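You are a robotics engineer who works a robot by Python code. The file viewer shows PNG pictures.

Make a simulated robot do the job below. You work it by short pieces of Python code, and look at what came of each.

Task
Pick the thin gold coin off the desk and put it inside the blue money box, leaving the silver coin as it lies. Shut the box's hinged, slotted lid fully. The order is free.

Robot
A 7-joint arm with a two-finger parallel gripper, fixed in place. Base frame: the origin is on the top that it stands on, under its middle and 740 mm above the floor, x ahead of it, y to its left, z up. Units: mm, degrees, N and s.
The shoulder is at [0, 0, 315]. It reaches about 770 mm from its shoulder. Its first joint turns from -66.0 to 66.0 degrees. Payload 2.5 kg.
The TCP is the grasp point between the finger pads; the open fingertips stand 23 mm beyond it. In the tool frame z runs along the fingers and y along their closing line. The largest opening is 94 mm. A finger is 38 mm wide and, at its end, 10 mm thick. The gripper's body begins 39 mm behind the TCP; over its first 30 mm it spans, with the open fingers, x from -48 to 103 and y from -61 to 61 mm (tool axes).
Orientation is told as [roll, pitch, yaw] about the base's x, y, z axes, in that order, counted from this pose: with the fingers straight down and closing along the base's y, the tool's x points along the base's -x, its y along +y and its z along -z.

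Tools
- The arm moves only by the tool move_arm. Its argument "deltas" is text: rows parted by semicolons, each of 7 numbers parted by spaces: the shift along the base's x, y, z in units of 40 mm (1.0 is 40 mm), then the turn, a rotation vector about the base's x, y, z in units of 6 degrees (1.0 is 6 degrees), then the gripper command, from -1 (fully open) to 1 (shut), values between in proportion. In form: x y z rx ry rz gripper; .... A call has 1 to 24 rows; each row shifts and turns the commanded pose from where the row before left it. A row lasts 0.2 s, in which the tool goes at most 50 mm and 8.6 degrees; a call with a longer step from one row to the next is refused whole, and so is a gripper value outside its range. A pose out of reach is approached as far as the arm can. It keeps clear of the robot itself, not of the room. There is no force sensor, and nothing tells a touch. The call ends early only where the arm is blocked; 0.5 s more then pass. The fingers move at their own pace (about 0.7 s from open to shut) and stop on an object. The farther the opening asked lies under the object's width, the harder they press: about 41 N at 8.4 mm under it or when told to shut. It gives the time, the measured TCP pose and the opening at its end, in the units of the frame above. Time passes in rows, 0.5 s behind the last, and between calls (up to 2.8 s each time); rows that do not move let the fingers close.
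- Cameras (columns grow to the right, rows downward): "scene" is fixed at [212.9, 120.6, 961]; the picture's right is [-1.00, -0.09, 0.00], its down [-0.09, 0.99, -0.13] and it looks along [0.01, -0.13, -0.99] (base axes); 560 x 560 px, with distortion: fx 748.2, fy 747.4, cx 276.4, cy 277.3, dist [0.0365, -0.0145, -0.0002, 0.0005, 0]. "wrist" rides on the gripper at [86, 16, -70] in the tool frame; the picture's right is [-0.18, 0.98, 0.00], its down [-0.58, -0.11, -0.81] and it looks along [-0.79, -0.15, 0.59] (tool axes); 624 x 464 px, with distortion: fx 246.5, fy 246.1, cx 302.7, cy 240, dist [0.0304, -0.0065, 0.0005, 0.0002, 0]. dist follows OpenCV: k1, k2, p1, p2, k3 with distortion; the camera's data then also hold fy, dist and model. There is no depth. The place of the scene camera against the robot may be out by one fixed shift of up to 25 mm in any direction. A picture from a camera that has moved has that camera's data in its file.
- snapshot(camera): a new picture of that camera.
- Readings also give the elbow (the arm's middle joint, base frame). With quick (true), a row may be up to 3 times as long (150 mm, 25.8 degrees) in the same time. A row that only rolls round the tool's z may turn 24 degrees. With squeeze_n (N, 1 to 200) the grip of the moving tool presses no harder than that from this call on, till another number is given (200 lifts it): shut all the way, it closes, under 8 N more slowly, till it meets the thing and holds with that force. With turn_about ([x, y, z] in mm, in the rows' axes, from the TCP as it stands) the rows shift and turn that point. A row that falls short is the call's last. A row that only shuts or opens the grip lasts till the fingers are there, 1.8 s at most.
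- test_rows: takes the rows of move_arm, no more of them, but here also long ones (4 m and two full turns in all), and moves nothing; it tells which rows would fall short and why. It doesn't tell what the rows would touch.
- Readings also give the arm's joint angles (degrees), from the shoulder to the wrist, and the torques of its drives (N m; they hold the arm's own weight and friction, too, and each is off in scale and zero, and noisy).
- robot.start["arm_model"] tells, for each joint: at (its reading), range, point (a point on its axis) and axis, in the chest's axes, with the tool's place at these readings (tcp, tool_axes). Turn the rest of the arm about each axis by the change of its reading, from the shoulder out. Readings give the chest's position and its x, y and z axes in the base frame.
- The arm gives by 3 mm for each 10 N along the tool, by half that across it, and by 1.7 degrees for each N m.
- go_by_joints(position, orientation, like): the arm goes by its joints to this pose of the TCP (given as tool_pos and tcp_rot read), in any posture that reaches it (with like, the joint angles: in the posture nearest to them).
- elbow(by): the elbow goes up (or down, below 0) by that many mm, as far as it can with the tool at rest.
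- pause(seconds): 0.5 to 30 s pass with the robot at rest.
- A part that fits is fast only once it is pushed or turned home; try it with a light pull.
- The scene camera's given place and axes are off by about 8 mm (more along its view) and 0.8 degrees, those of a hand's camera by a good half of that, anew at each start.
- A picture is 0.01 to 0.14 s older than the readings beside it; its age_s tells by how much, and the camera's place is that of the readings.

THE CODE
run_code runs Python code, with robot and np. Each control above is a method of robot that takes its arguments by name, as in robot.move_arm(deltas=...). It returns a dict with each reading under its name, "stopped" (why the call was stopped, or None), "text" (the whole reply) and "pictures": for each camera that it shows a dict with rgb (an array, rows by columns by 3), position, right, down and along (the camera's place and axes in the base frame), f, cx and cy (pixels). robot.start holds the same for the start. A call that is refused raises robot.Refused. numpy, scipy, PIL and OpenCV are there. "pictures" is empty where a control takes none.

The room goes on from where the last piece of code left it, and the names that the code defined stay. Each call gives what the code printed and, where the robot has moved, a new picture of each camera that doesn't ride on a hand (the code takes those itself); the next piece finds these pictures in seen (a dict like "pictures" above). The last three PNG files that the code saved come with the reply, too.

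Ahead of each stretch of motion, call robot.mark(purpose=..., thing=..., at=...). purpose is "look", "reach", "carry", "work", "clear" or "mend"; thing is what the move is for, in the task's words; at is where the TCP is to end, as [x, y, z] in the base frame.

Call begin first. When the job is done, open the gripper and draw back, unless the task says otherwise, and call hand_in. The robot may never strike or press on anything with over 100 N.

Request:
begin()

```text
The code runs in /workdir/runs/start0.
clock: 0.0
tool_pos: [446.7, -101.9, 376.7]
tcp_rot: [0.0, 0.0, 0.0]
gripper_width: 94.3
joint angles: [13.0, 26.3, 0.2, 73.4, -0.1, 80.3, -12.8]
joint torques: [-0.47, -10.53, -0.32, -5.31, -0.06, 0.11, 0.11]
elbow: [154.0, -36.0, 573.5]
chest position: [0.0, -0.0, 315.5]
chest axes: [[1.0, 0.0004, 0.0], [-0.0004, 1.0, 0.0], [0.0, 0.0, 1.0]]
at 0 s; pictures: scene
```

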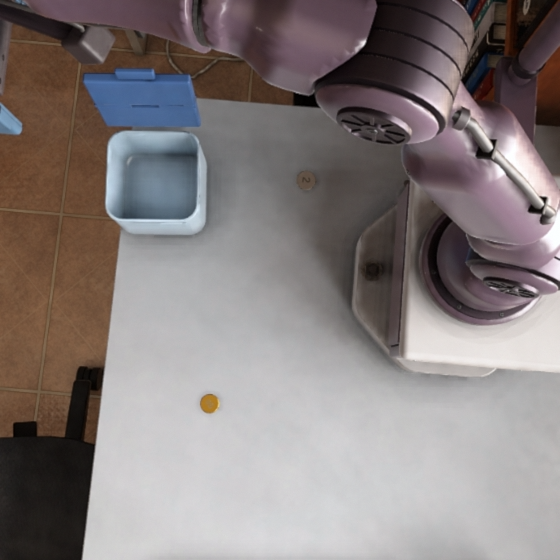

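```python
from PIL import Image
import cv2
print({k:v for k,v in robot.start.items() if k!='pictures'})
s=robot.snapshot(camera='scene'); w=robot.snapshot(camera='wrist')
for r in (s,w):
    for k,p in r['pictures'].items():
        print(k,{a:b for a,b in p.items() if a!='rgb'})
S0=s['pictures']['scene'];W0=w['pictures']['wrist']
Image.fromarray(S0['rgb']).resize((1120,1120),Image.LANCZOS).save('s.png')
Image.fromarray(W0['rgb']).resize((1248,928),Image.LANCZOS).save('w.png')
```

```text
{'stopped': None, 'text': 'clock: 0.0\ntool_pos: [446.7, -101.9, 376.7]\ntcp_rot: [0.0, 0.0, 0.0]\ngripper_width: 94.3\njoint angles: [13.0, 26.3, 0.2, 73.4, -0.1, 80.3, -12.8]\njoint torques: [-0.47, -10.53, -0.32, -5.31, -0.06, 0.11, 0.11]\nelbow: [154.0, -36.0, 573.5]\nchest position: [0.0, -0.0, 315.5]\nchest axes: [[1.0, 0.0004, 0.0], [-0.0004, 1.0, 0.0], [0.0, 0.0, 1.0]]', 'clock': 0.0, 'tool_pos': [446.7, -101.9, 376.7], 'tcp_rot': [0.0, 0.0, 0.0], 'gripper_width': 94.3, 'joint angles': [13.0, 26.3, 0.2, 73.4, -0.1, 80.3, -12.8], 'joint torques': [-0.47, -10.53, -0.32, -5.31, -0.06, 0.11, 0.11], 'elbow': [154.0, -36.0, 573.5], 'chest position': [0.0, -0.0, 315.5], 'chest axes': [[1.0, 0.0004, 0.0], [-0.0004, 1.0, 0.0], [0.0, 0.0, 1.0]], 'arm_model': {'at': [12.97, 26.31, 0.17, 73.43, -0.08, 80.25, -12.83], 'range': [[-64.0, 64.0], [-84.0, 118.0], [-147.0, 147.0], [2.0, 147.0], [-164.0, 164.0], [-115.0, 115.0], [-172.0, 172.0]], 'point': [[0.0, 0.0, -115.0], [0.0, 0.0, 0.0], [38.9, -9.0, 80.7], [153.5, -35.3, 256.8], [250.2, -57.3, 267.5], [446.3, -101.9, 233.0], [446.3, -101.9, 169.0]], 'axis': [[0.0, 0.0, -1.0], [0.2245, 0.9745, 0.0], [0.4319, -0.0995, 0.8964], [0.2219, 0.9751, 0.0013], [0.9611, -0.2185, -0.1692], [0.2217, 0.9751, -0.0001], [0.0001, -0.0001, -1.0]], 'slides': [False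, False, False, False, False, False, False], 'tcp': [446.3, -101.9, 62.0], 'tool_axes': [[-1.0, -0.0004, -0.0001], [-0.0004, 1.0, -0.0001], [0.0001, -0.0001, -1.0]]}}
scene {'position': array([212.9, 120.6, 961. ]), 'right': array([-0.9962, -0.0867,  0.    ]), 'down': array([-0.086 ,  0.9882, -0.1266]), 'along': array([ 0.011 , -0.1261, -0.992 ]), 'f': 748.2, 'cx': 276.4, 'cy': 277.3, 'fy': 747.4, 'dist': array([ 0.0365, -0.0145, -0.0002,  0.0005,  0.    ]), 'model': 'radial', 'age_s': 0.063}
wrist {'position': array([361.4, -84.9, 447.6]), 'right': array([ 1.840e-01,  9.829e-01, -4.000e-04]), 'down': array([ 0.5806, -0.1084,  0.8069]), 'along': array([ 0.7931, -0.1487, -0.5907]), 'f': 246.5, 'cx': 302.7, 'cy': 240.0, 'fy': 246.1, 'dist': array([ 0.0304, -0.0065,  0.0005,  0.0002,  0.    ]), 'model': 'radial', 'age_s': 0.016}
at 0 s; pictures: s.png, w.png
```

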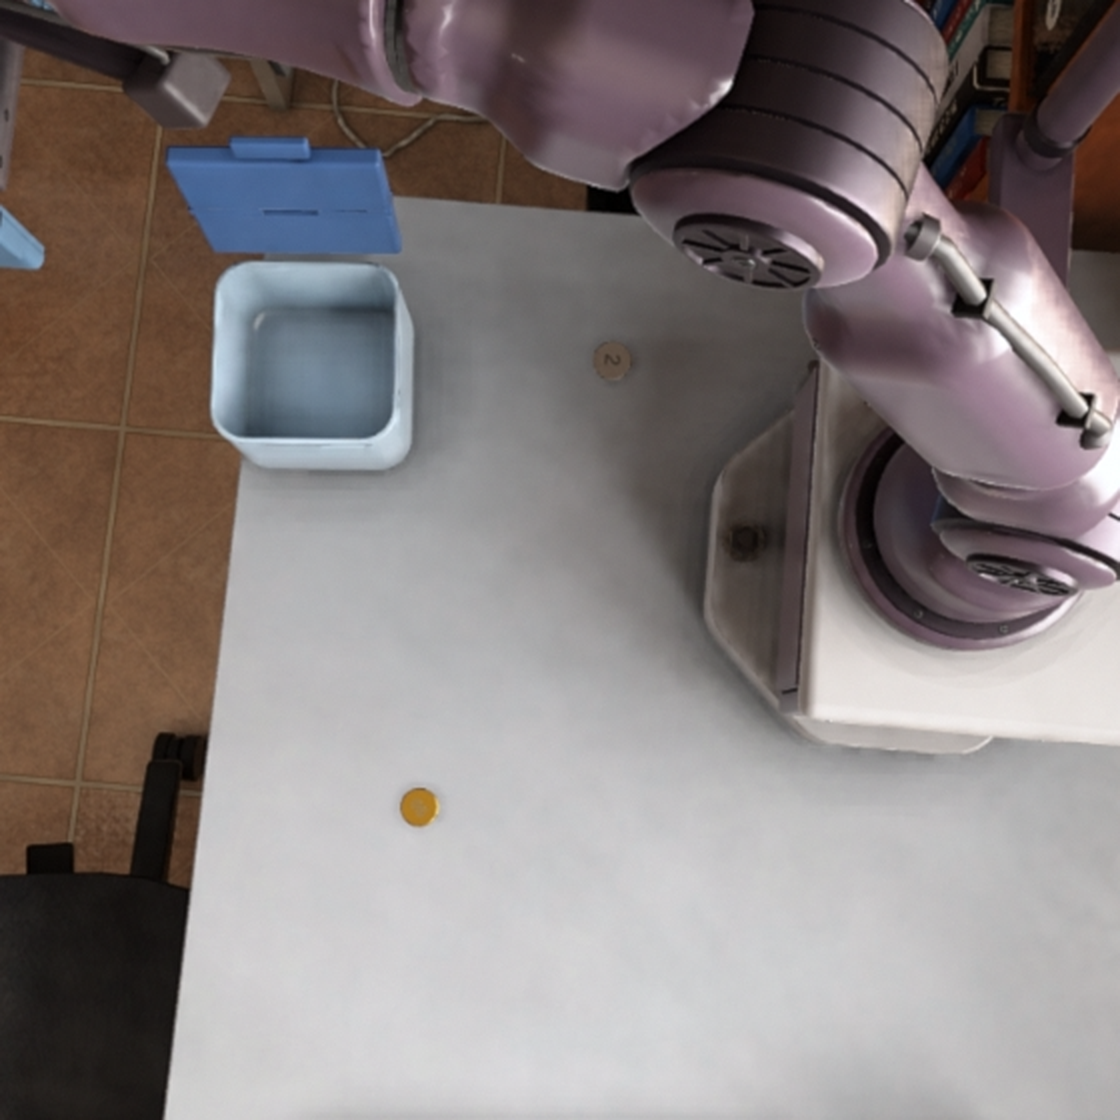

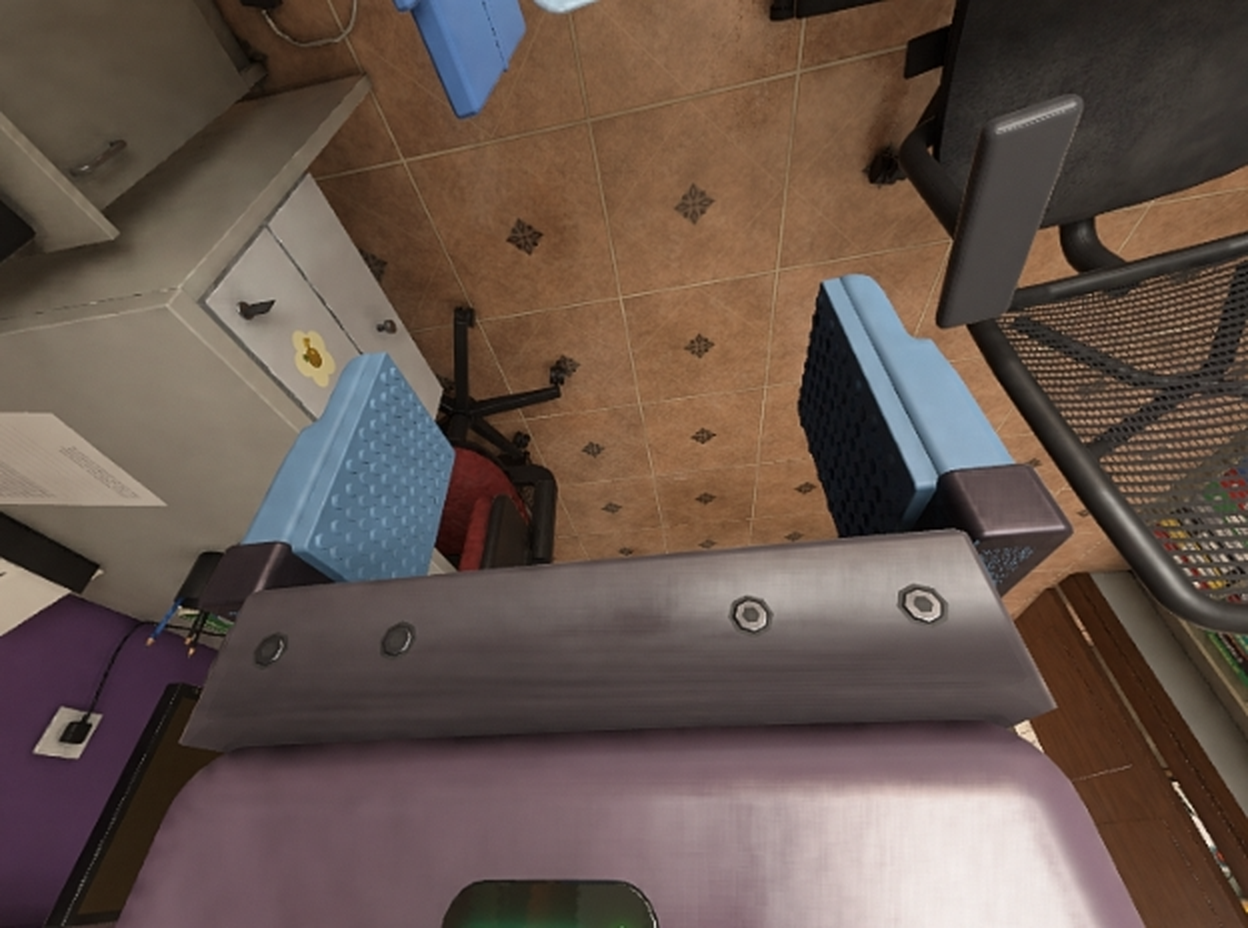

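```python
def ray(c,u,v):
    K=np.array([[c['f'],0,c['cx']],[0,c['fy'],c['cy']],[0,0,1.]])
    n=cv2.undistortPoints(np.array([[[u,v]]],float),K,np.array(c['dist'],float))[0,0]
    d=n[0]*np.array(c['right'])+n[1]*np.array(c['down'])+np.array(c['along'])
    return np.array(c['position'],float),d/np.linalg.norm(d)
def onz(c,u,v,z=0):
    p,d=ray(c,u,v); return p+d*(z-p[2])/d[2]
def proj(c,P):
    P=np.atleast_2d(np.array(P,float))-np.array(c['position'])
    Q=np.stack([P@c['right'],P@c['down'],P@c['along']],1)
    K=np.array([[c['f'],0,c['cx']],[0,c['fy'],c['cy']],[0,0,1.]])
    return cv2.projectPoints(Q,np.zeros(3),np.zeros(3),K,np.array(c['dist'],float))[0][:,0]
def tri(rs):
    A=np.zeros((3,3));b=np.zeros(3)
    for p,d in rs:
        M=np.eye(3)-np.outer(d,d);A+=M;b+=M@p
    X=np.linalg.solve(A,b)
    return X,[round(float(np.linalg.norm(np.cross(X-p,d))),1) for p,d in rs]
from PIL import ImageDraw
def crop(c,box,k,name,grid=10):
    im=Image.fromarray(c['rgb']).crop(box).resize(((box[2]-box[0])*k,(box[3]-box[1])*k),Image.BICUBIC)
    d=ImageDraw.Draw(im)
    if grid:
      for u in range((box[0]//grid+1)*grid,box[2],grid):
        x=(u-box[0]+.5)*k; d.line([x,0,x,8],fill='red'); d.text((x+2,8),str(u),fill='red')
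      for v in range((box[1]//grid+1)*grid,box[3],grid):
        y=(v-box[1]+.5)*k; d.line([0,y,8,y],fill='red'); d.text((10,y-5),str(v),fill='red')
    im.save(name)
np.set_printoptions(precision=1,suppress=True)
print(onz(S0,209.5,403.2),onz(S0,306,180))
crop(S0,(70,55,220,245),6,'a.png')
crop(S0,(190,383,230,423),16,'b.png')
crop(W0,(180,0,320,80),8,'c.png')
for uv in [(118,241),(82,559),(200,99),(294,105)]: print(onz(S0,*uv))
```

```text
[294.  166.1   0. ] [ 196.  -133.6    0. ]
[433.  -31.2   0. ]
[431.1 366.9   0. ]
[ 345.8 -231.5    0. ]
[ 220.3 -234.2    0. ]
at 0 s; pictures: a.png, b.png, c.png
```

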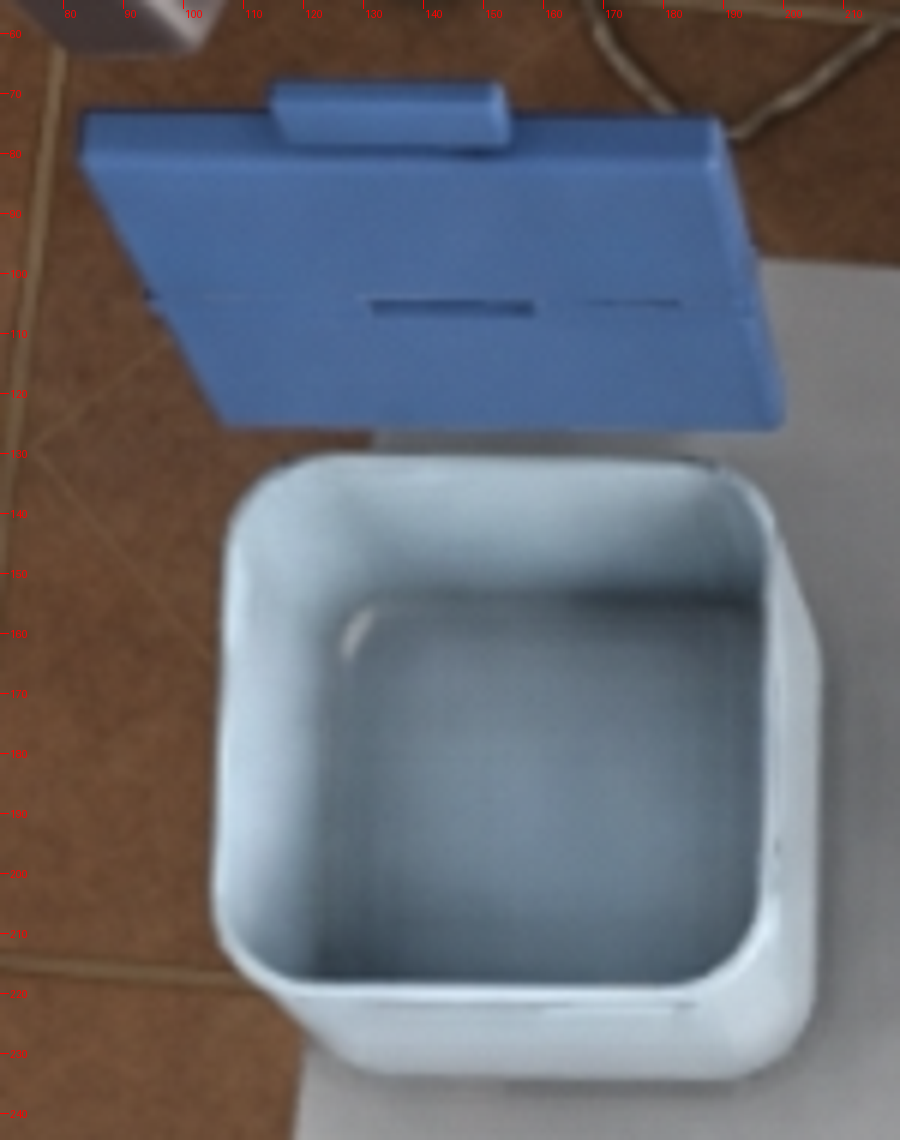

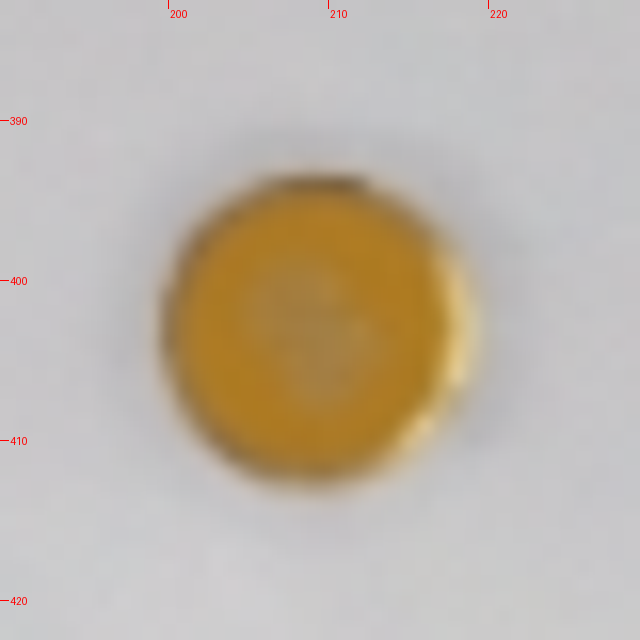

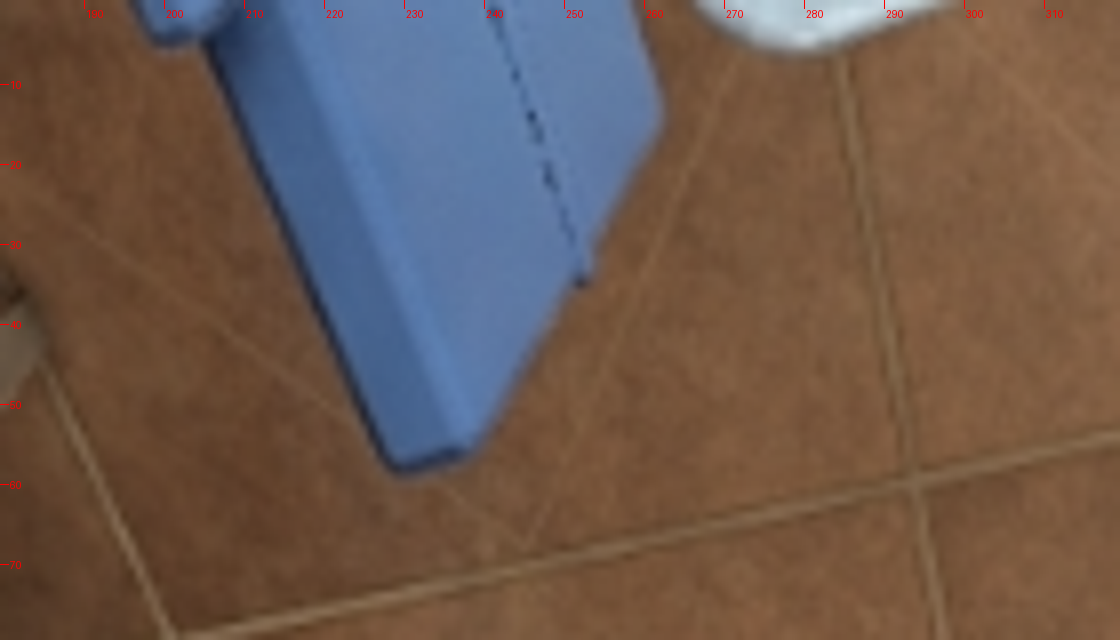

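```python
for a,b in [((82.5,80.5),(238,56)),((83,73),(228.5,58.5)),((106.5,125.5),(262.5,15)),((94,103.5),(252.5,35)),((114.5,68.5),(198,5))]:
    print(tri([ray(S0,*a),ray(W0,*b)]))
for z in (60,70,80,90,100):
    print(z,[onz(S0,*uv,z) for uv in [(106,175),(199.5,175),(153,130),(153,221)]])
print([onz(S0,*uv,0) for uv in [(206,190),(165,234)]])
```

```text
(array([ 388.4, -106. ,  365.5]), [5.1, 5.1])
(array([374.4, -93.3, 415.2]), [4.5, 4.5])
(array([ 411. , -123.5,  195.8]), [3.3, 3.3])
(array([ 404.2, -119.3,  273.3]), [3.9, 3.9])
(array([ 372.8, -120.1,  351.9]), [2.8, 2.8])
60 [array([ 443.2, -102.5,   60. ]), array([ 328.5, -112.6,   60. ]), array([ 391.7, -164.6,   60. ]), array([379.5, -50.1,  60. ])]
70 [array([ 440.6, -100. ,   70. ]), array([ 327.2, -110. ,   70. ]), array([ 389.7, -161.4,   70. ]), array([377.6, -48.2,  70. ])]
80 [array([438.1, -97.5,  80. ]), array([ 325.9, -107.5,   80. ]), array([ 387.7, -158.3,   80. ]), array([375.8, -46.3,  80. ])]
90 [array([435.5, -95.1,  90. ]), array([ 324.7, -104.9,   90. ]), array([ 385.7, -155.1,   90. ]), array([373.9, -44.4,  90. ])]
100 [array([433. , -92.6, 100. ]), array([ 323.4, -102.3,  100. ]), array([ 383.7, -151.9,  100. ]), array([372.1, -42.6, 100. ])]
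[array([ 325.7, -108.8,    0. ]), array([373.2, -45.7,   0. ])]
at 0 s; pictures: none, as the robot has not moved
```

```python
from scipy.spatial.transform import Rotation as Rot, Slerp
cmd={'p':np.array(robot.start['tool_pos'],float),'R':Rot.identity(),'w':94.}
def G(w): return float(np.clip(1-2*w/94.,-1,1))
def rows_from(poses):
    p,R=cmd['p'],cmd['R'];out=[]
    for q,Q,w in poses:
        d=(np.array(q)-p)/40; r=np.degrees((Q*R.inv()).as_rotvec())/6
        out.append(' '.join('%.5f'%x for x in [*d,*r,G(w)])); p,R=np.array(q,float),Q
    return '; '.join(out)
def line(p,R=None,w=None,n=8,start=None,ease=True):
    p0,R0,w0=start if start else (cmd['p'],cmd['R'],cmd['w'])
    R=R0 if R is None else R; w=w0 if w is None else w
    sl=Slerp([0,1],Rot.concatenate([R0,R])); out=[]
    for i in range(1,n+1):
        t=i/n; s=(0.5*t+0.5*(3*t*t-2*t**3)) if ease else t
        out.append((p0+(np.array(p,float)-p0)*s,sl(min(s,1.)),w0+(w-w0)*s))
    return out
log=[]
def run(poses,**kw):
    r=robot.move_arm(deltas=rows_from(poses),**kw)
    cmd['p'],cmd['R'],cmd['w']=np.array(poses[-1][0],float),poses[-1][1],poses[-1][2]
    print('cmd',cmd['p'],'|',r['stopped'],r['tool_pos'],r['tcp_rot'],r['gripper_width'],'\n',r['joint angles'],r['joint torques'])
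    log.append(r); return r
def wrist(name='w.png',k=2):
    c=robot.snapshot(camera='wrist')['pictures']['wrist']
    Image.fromarray(c['rgb']).resize((624*k,464*k),Image.LANCZOS).save(name); return c
a=line([355,59,217],w=65,n=7)
b=line([294,166,110],w=48,n=5,start=a[-1]); c=line([294,166,23],n=4,start=b[-1])
print(robot.test_rows(deltas=rows_from(a+b+c))['text'])
robot.mark(purpose='reach',thing='thin gold coin',at=[294,166,23])
r=run(a); W1=wrist()
```

```text
every row is in reach
cmd [355.  59. 217.] | None [353.3, 57.1, 217.2] [0.1, -0.2, 0.0] 64.8 
 [-4.7, 20.6, 5.2, 115.7, -2.5, 43.6, 11.4] [0.03, -9.0, 0.17, -4.46, 0.02, 0.21, 0.06]
at 2 s; pictures: scene, w.png
```

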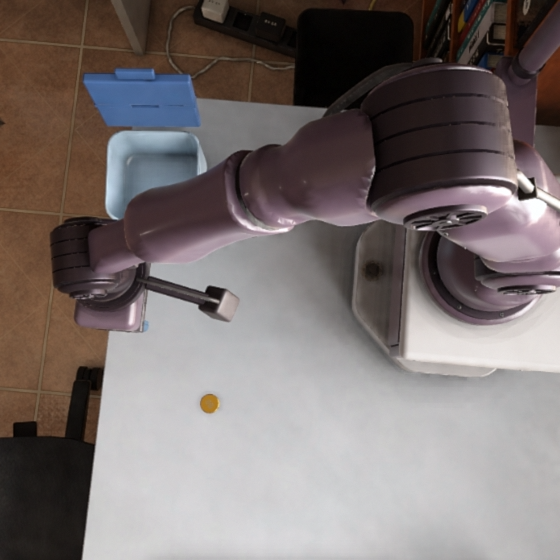

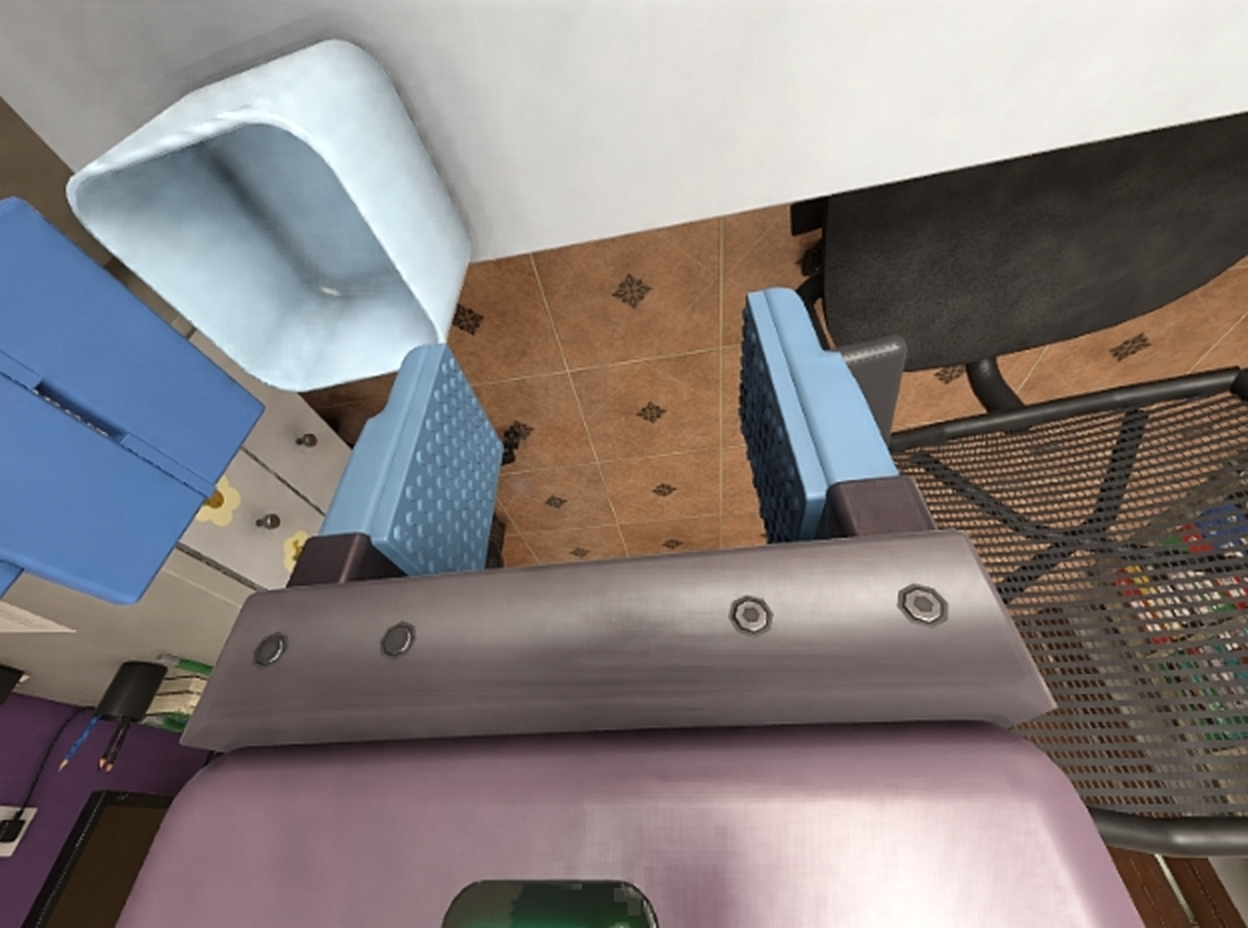

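```python
print({a:b for a,b in W1.items() if a!='rgb'})
crop(W1,(0,0,250,320),4,'a.png')
for a,b,c in [((82.5,80.5),(238,56),(67,300.5)),((106.5,125.5),(262.5,15),(132,204)),((200,126),None,(9,98))]:
    print('S+W1',tri([ray(S0,*a),ray(W1,*c)]))
    if b: print('W0+W1',tri([ray(W0,*b),ray(W1,*c)]))
for uv in [(240,130),(400,100),(620,56)]: print(onz(W1,*uv))
```

```text
{'position': array([268.6,  76.5, 286.8]), 'right': array([0.2, 1. , 0. ]), 'down': array([ 0.6, -0.1,  0.8]), 'along': array([ 0.8, -0.1, -0.6]), 'f': 246.5, 'cx': 302.7, 'cy': 240.0, 'fy': 246.1, 'dist': array([ 0., -0.,  0.,  0.,  0.]), 'model': 'radial', 'age_s': 0.023}
S+W1 (array([ 442.6, -169.9,  196.5]), [2.4, 2.4])
W0+W1 (array([ 426.8, -151.4,  203.7]), [0.0, 0.0])
S+W1 (array([ 443.7, -161.2,   76.2]), [2.1, 2.1])
W0+W1 (array([ 426.5, -141. ,   95. ]), [0.1, 0.1])
S+W1 (array([ 326.2, -170.5,   75.2]), [5.9, 5.9])
[416.5 -28.2   0. ]
[417.1 158.4   0. ]
[416.7 359.4   0. ]
at 2 s; pictures: a.png
```

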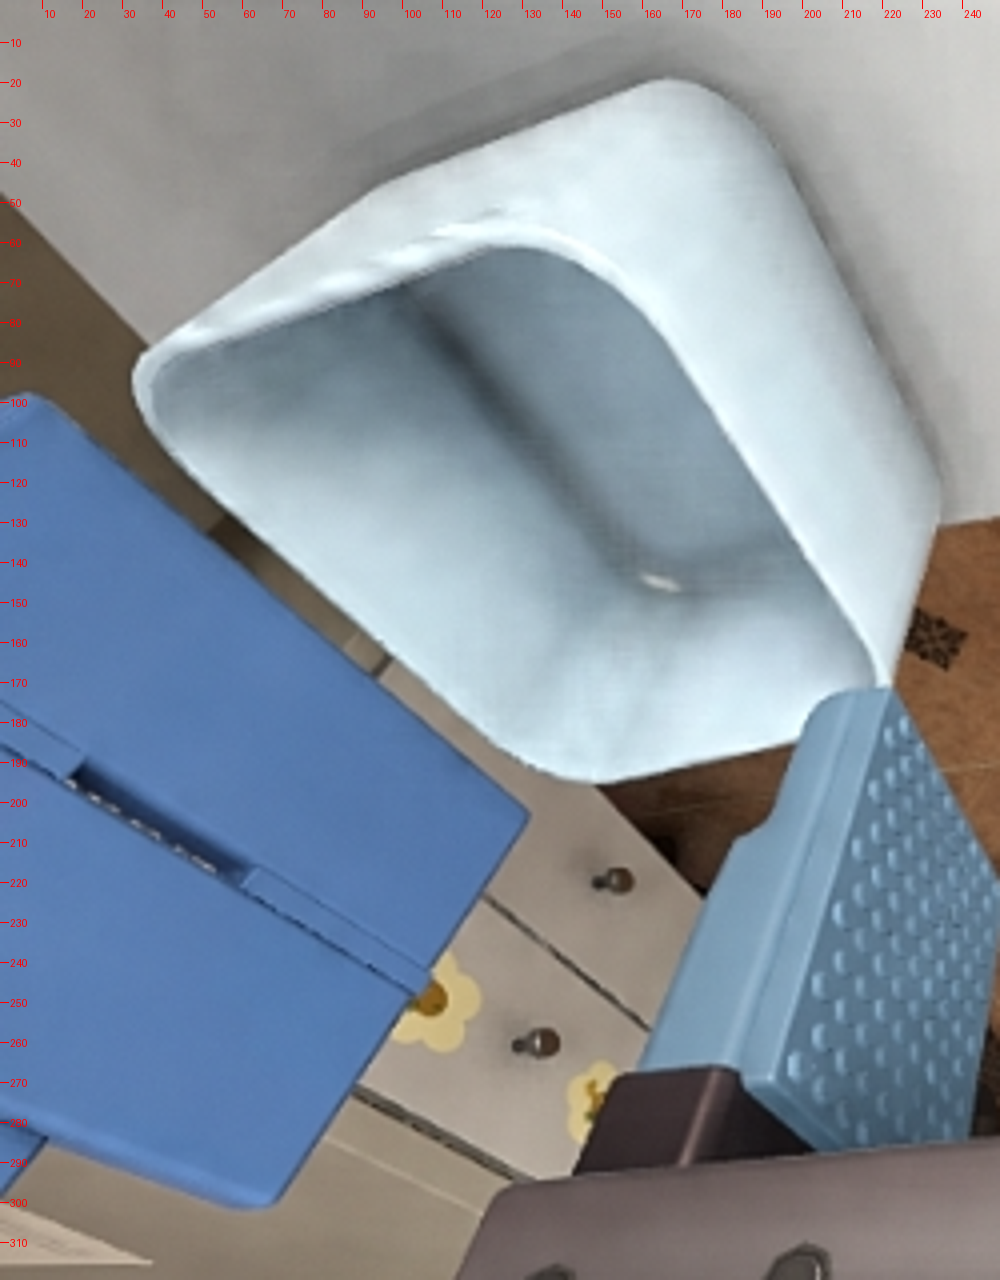

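```python
r=run(line([280,182,85],w=48,n=7)); W2=wrist()
def gold(c,show=None):
    hsv=cv2.cvtColor(c['rgb'],cv2.COLOR_RGB2HSV)
    m=((hsv[...,0]>14)&(hsv[...,0]<32)&(hsv[...,1]>110)&(hsv[...,2]>110)).astype(np.uint8)
    n,l,st,ce=cv2.connectedComponentsWithStats(m)
    return [(st[i],ce[i]) for i in np.argsort(-st[1:,4])[:3]+1]
g=gold(W2);print(g); print(onz(W2,*g[0][1],2))
```

```text
cmd [280. 182.  85.] | None [279.8, 182.5, 86.9] [-0.2, -0.4, -0.2] 47.8 
 [-31.1, 38.8, 2.5, 122.0, -5.7, 19.2, 38.6] [0.11, -9.8, 0.08, -2.5, 0.01, 0.15, 0.04]
[(array([276, 113,  36,  34, 959], dtype=int32), array([293.2, 129.5])), (array([556, 310,   6,   3,  14], dtype=int32), array([558.9, 311.1])), (array([554, 305,   5,   3,   9], dtype=int32), array([556.1, 305.7]))]
[280.3 176.8   2. ]
at 4 s; pictures: scene, w.png
```

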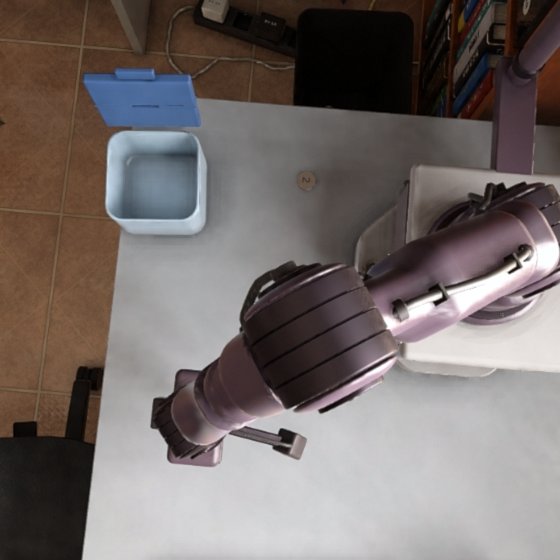

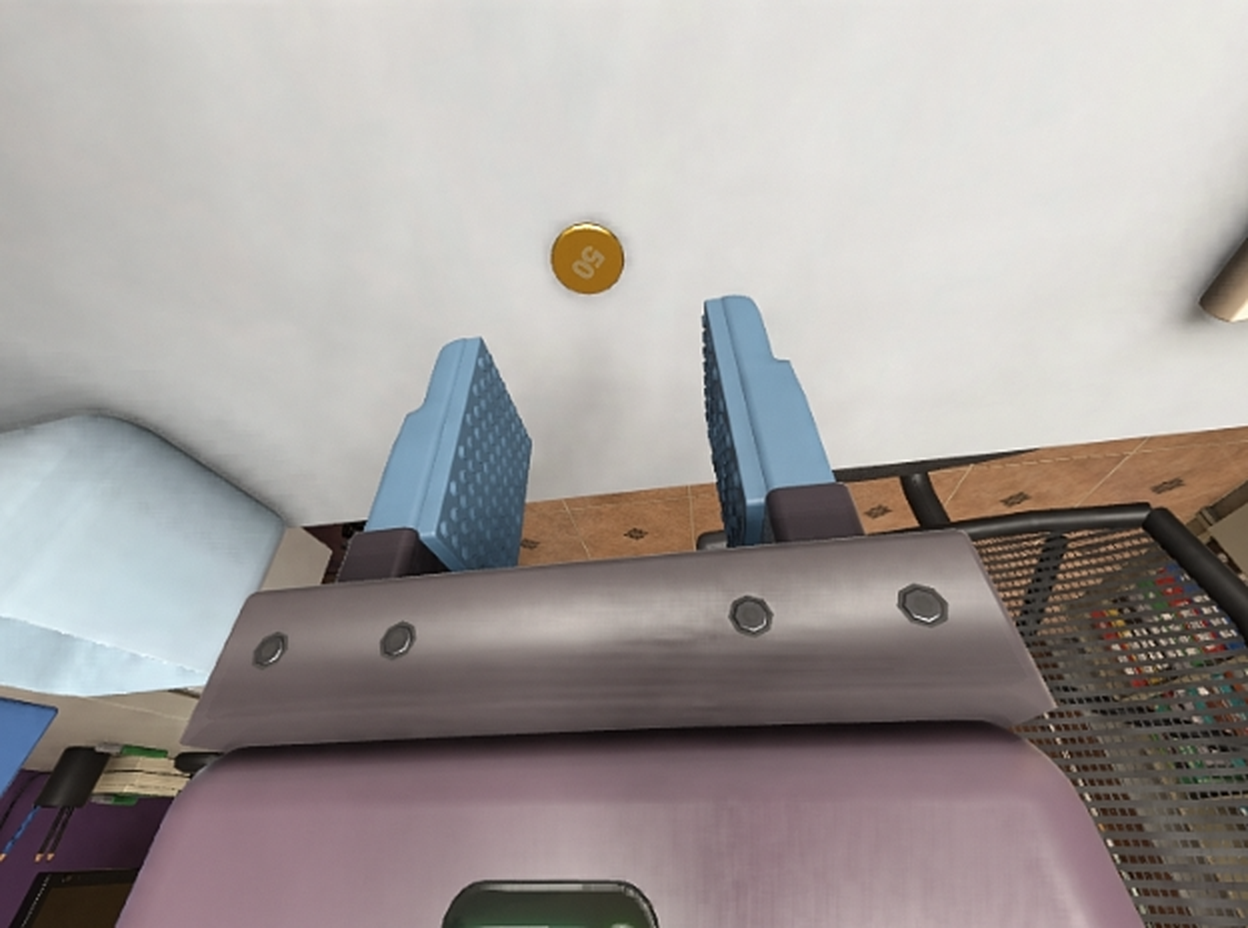

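```python
np.set_printoptions(precision=2,suppress=True)
R0=np.diag([-1.,1,-1])
def toolT(r):
    return np.array(r['tool_pos']),Rot.from_euler('xyz',r['tcp_rot'],degrees=True).as_matrix()@R0
p,M=toolT(log[-1])
for x in (19,-19):
  for y in (-23.9,23.9):
    print(x,y,proj(W2,p+M@np.array([x,y,23])))
crop(W2,(200,100,400,290),6,'a.png')
crop(W2,(270,105,320,155),18,'b.png')
for uv in [(275.7,129),(311.7,129),(293.5,111),(293.5,146.6)]: print(onz(W2,*uv,1))
```

```text
19 -23.9 [[242.41 170.34]]
19 23.9 [[346.31 153.67]]
-19 -23.9 [[267.02 222.62]]
-19 23.9 [[349.29 212.33]]
[278.41 165.32   1.  ]
[282.87 188.81   1.  ]
[269.16 179.5    1.  ]
[293.3 174.1   1. ]
at 4 s; pictures: a.png, b.png
```

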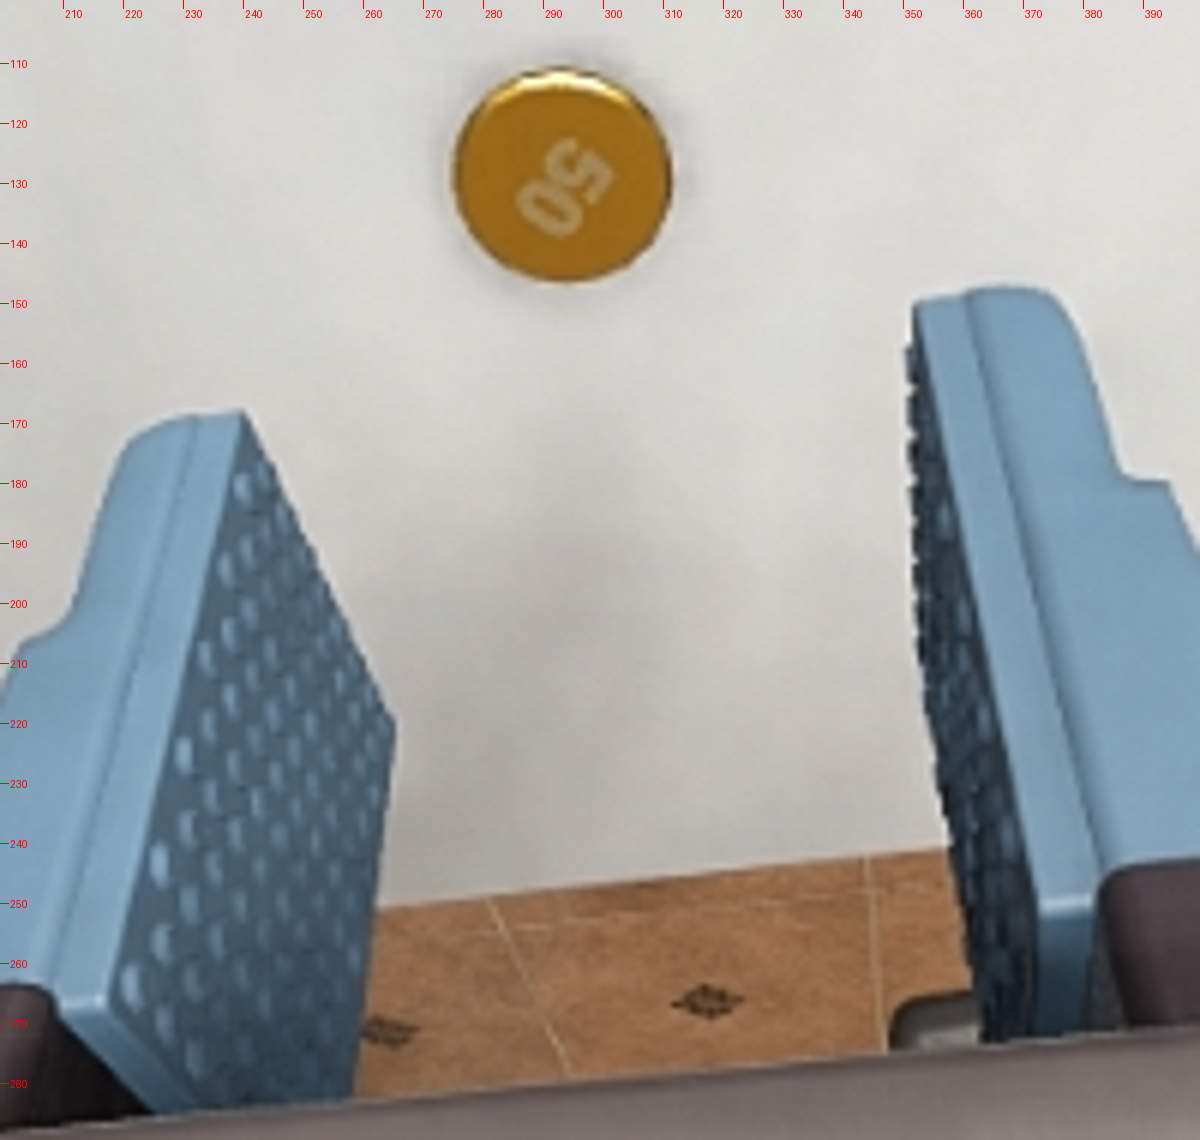

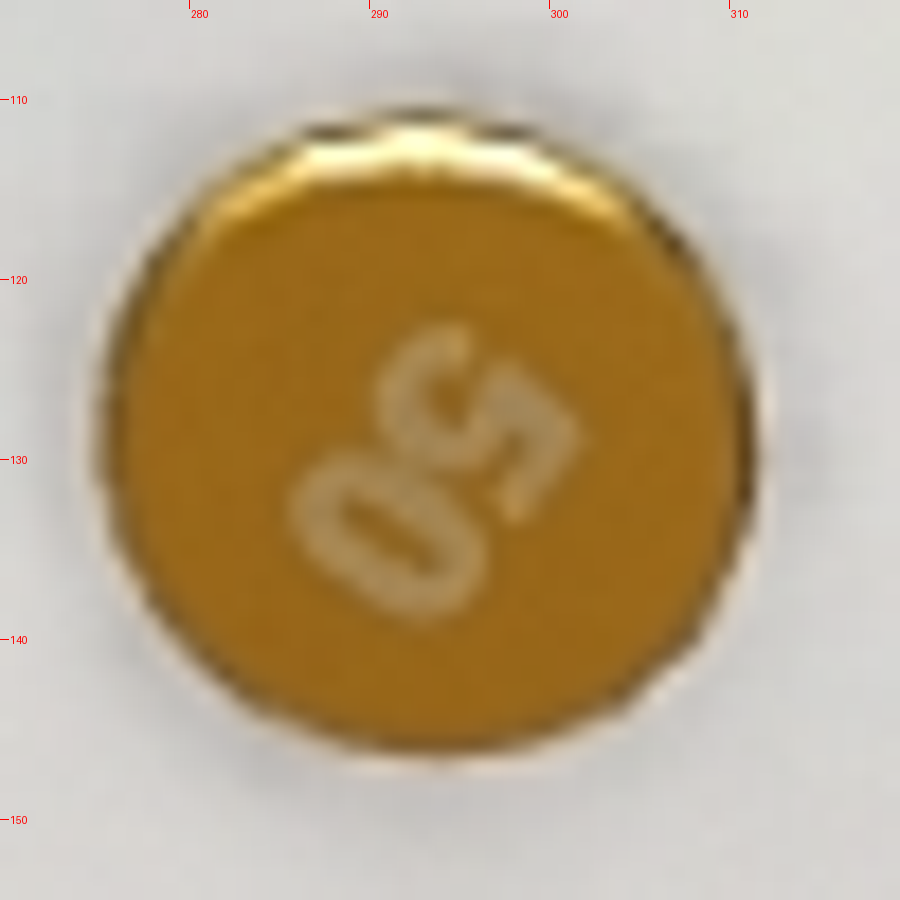

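```python
robot.mark(purpose='reach',thing='thin gold coin',at=[281,176.5,23])
r=run(line([281.5,176.3,26],w=38,n=6)); W3=wrist()
g=gold(W3);print(g[0]); print(onz(W3,*g[0][1],1.5)); print(tri([ray(W3,*g[0][1]),ray(W2,*gold(W2)[0][1])]))
crop(W3,(220,120,380,260),7,'a.png')
```

```text
cmd [281.5 176.3  26. ] | None [280.5, 176.2, 25.7] [-0.2, -0.2, 0.1] 37.6 
 [-31.1, 50.1, 1.2, 118.9, -6.3, 11.0, 37.9] [-0.1, -9.43, -0.35, -1.65, -0.09, 0.03, 0.07]
(array([ 280,  172,   46,   36, 1238], dtype=int32), array([303.03, 189.63]))
[279.59 177.32   1.5 ]
(array([282.22, 176.55,  -1.41]), [0.3, 0.3])
at 6 s; pictures: scene, w.png, a.png
```

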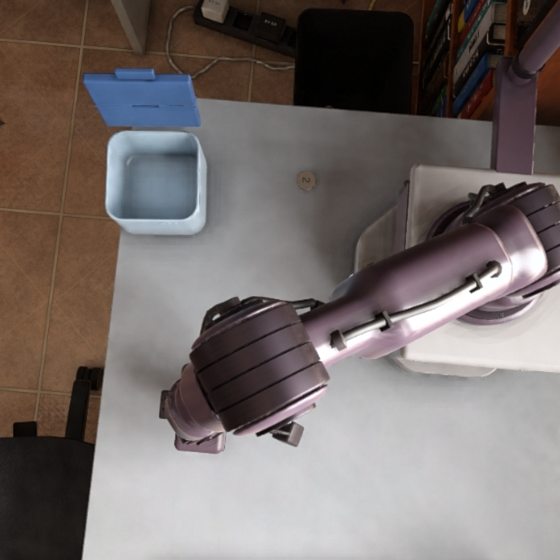

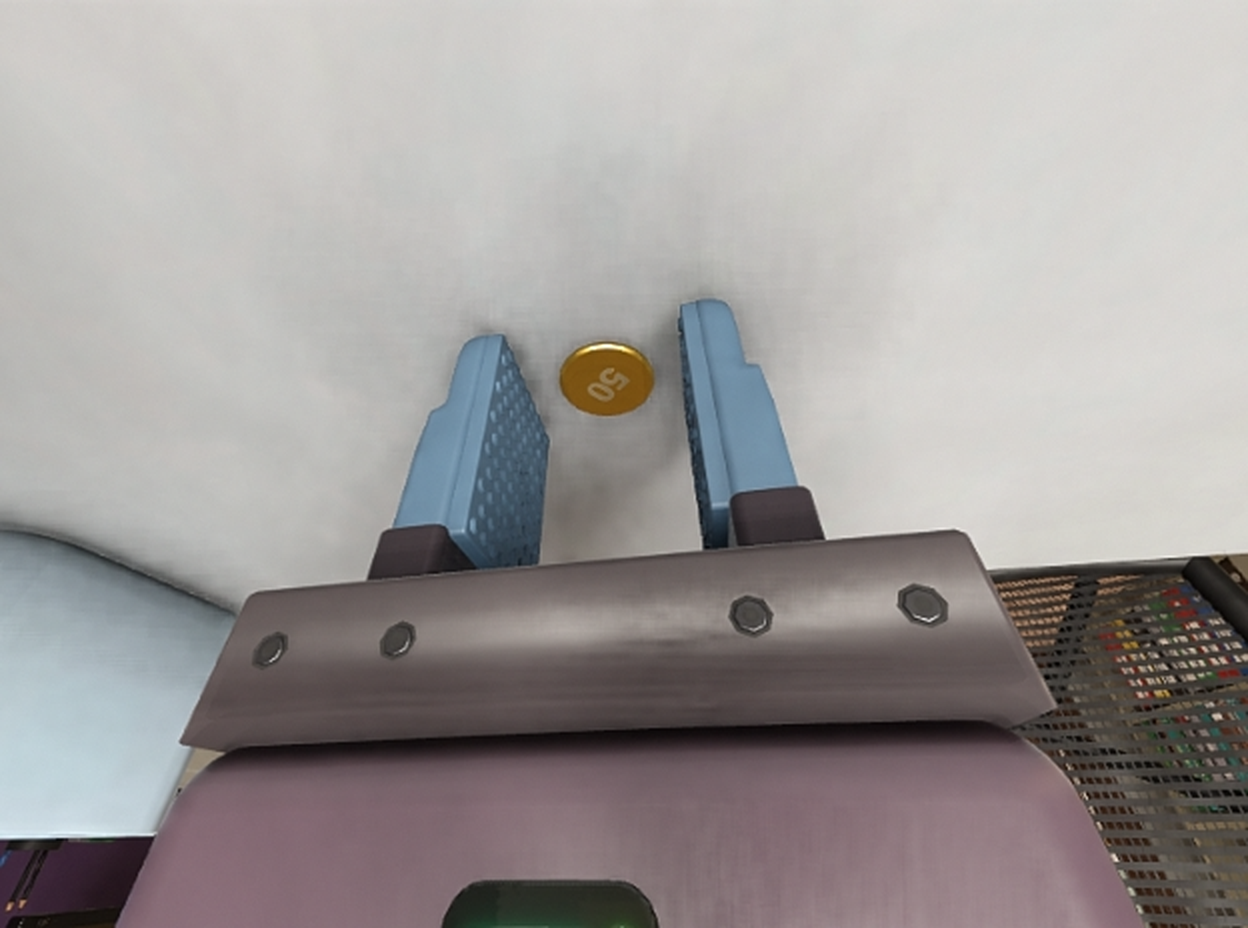

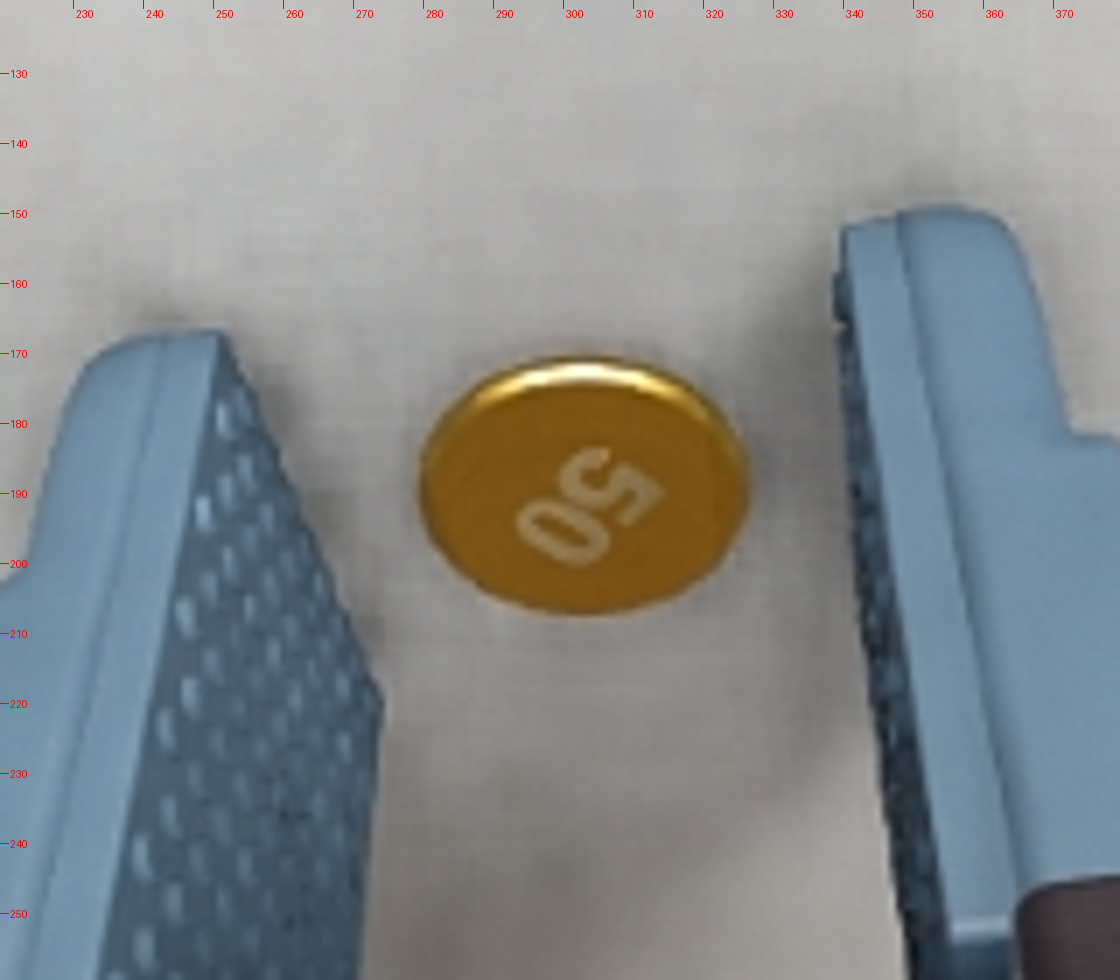

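```python
r=run(line([281.5,176.5,22.6],n=2)); W4=wrist()
g=gold(W4);print(g[0]); print(onz(W4,*g[0][1],1.5))
crop(W4,(220,120,380,260),7,'a.png')
```

```text
cmd [281.5 176.5  22.6] | None [280.4, 176.0, 24.0] [-0.2, -0.2, 0.1] 37.6 
 [-31.1, 50.6, 1.2, 118.7, -6.3, 10.7, 37.9] [-0.48, -9.61, -0.33, -2.14, -0.06, 0.03, 0.12]
(array([ 280,  176,   48,   36, 1297], dtype=int32), array([303.56, 193.82]))
[281.04 177.46   1.5 ]
at 6 s; pictures: scene, w.png, a.png
```

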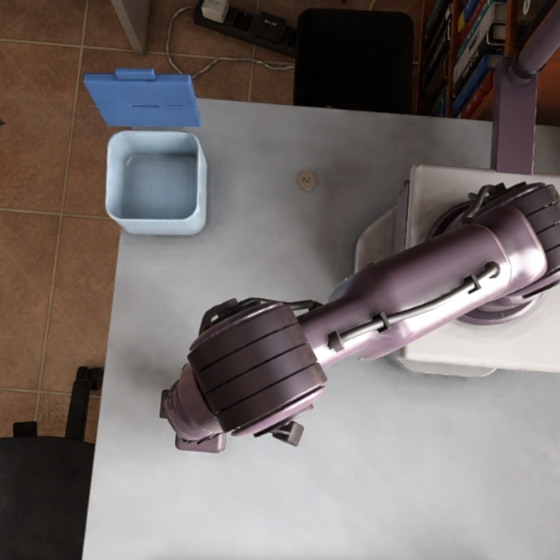

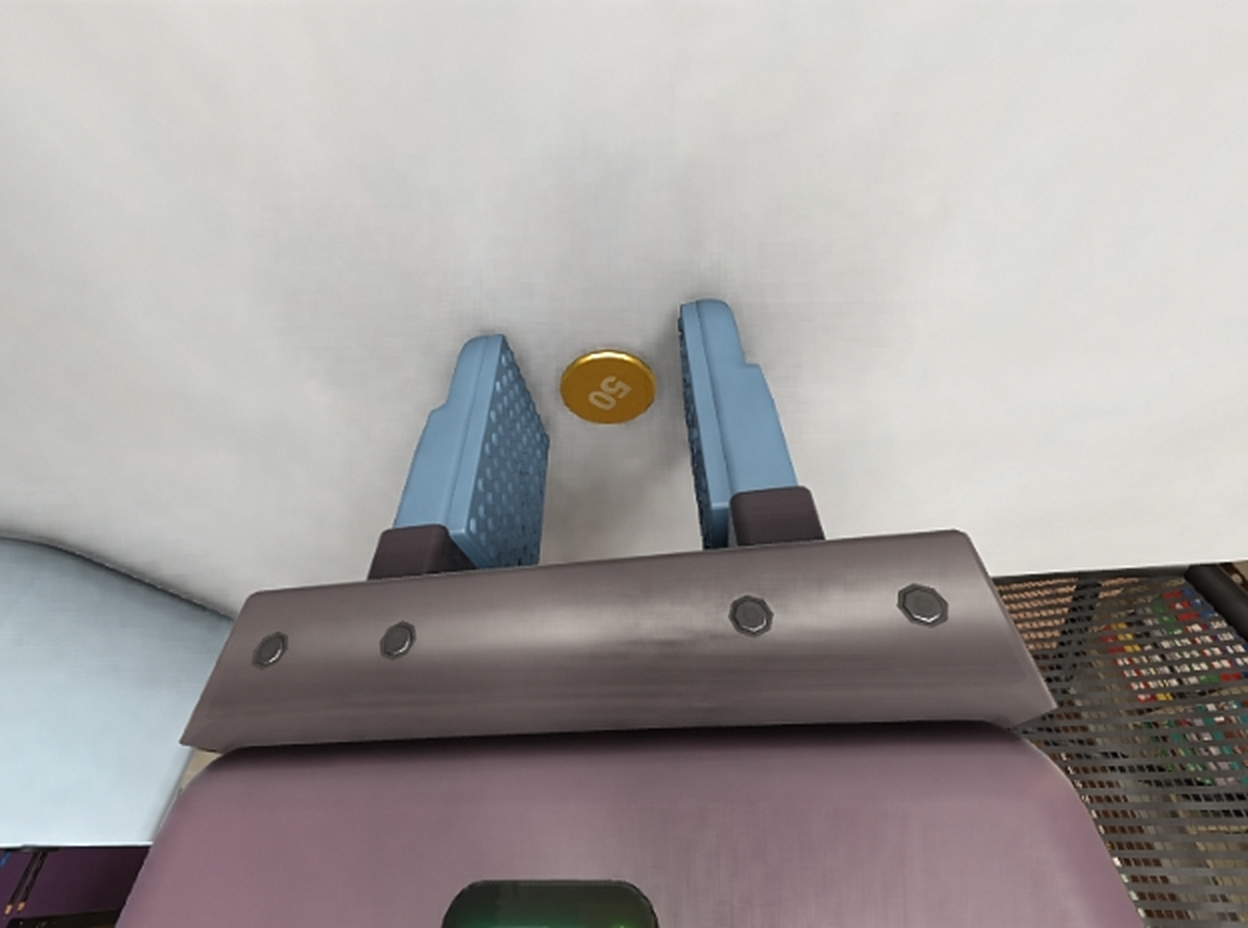

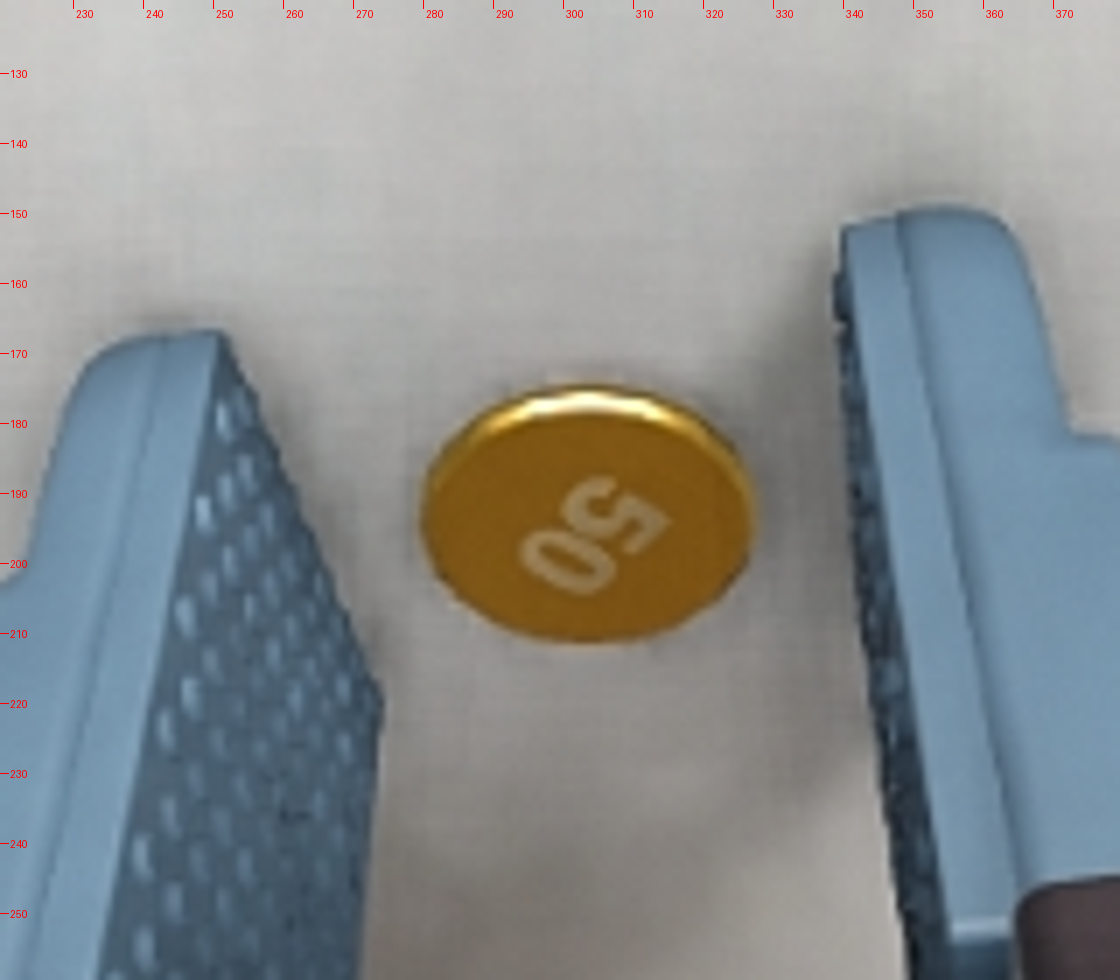

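```python
def goldc(c,box=(260,150,345,235)):
    a=c['rgb'][box[1]:box[3],box[0]:box[2]].astype(float)
    s=np.clip(((a[...,0]-a[...,2])/(a.sum(2)+1)-0.05)/0.15,0,1)
    yy,xx=np.mgrid[box[1]:box[3],box[0]:box[2]]
    return np.array([(s*xx).sum()/s.sum(),(s*yy).sum()/s.sum()]),s.sum()
r=run(line([281.5,176.5,21.8],n=1)); W5=robot.snapshot(camera='wrist')['pictures']['wrist']
for c in (W3,W4,W5): print(goldc(c))
```

```text
cmd [281.5 176.5  21.8] | None [280.4, 176.1, 23.8] [-0.2, -0.2, 0.1] 37.4 
 [-31.1, 50.7, 1.2, 118.7, -6.3, 10.7, 37.9] [0.06, -9.15, 0.13, -2.04, -0.07, 0.07, 0.07]
(array([303.  , 189.36]), np.float64(1383.4684711036657))
(array([303.64, 193.49]), np.float64(1402.2457409406788))
(array([303.43, 193.63]), np.float64(1408.4649510919674))
at 7 s; pictures: scene
```

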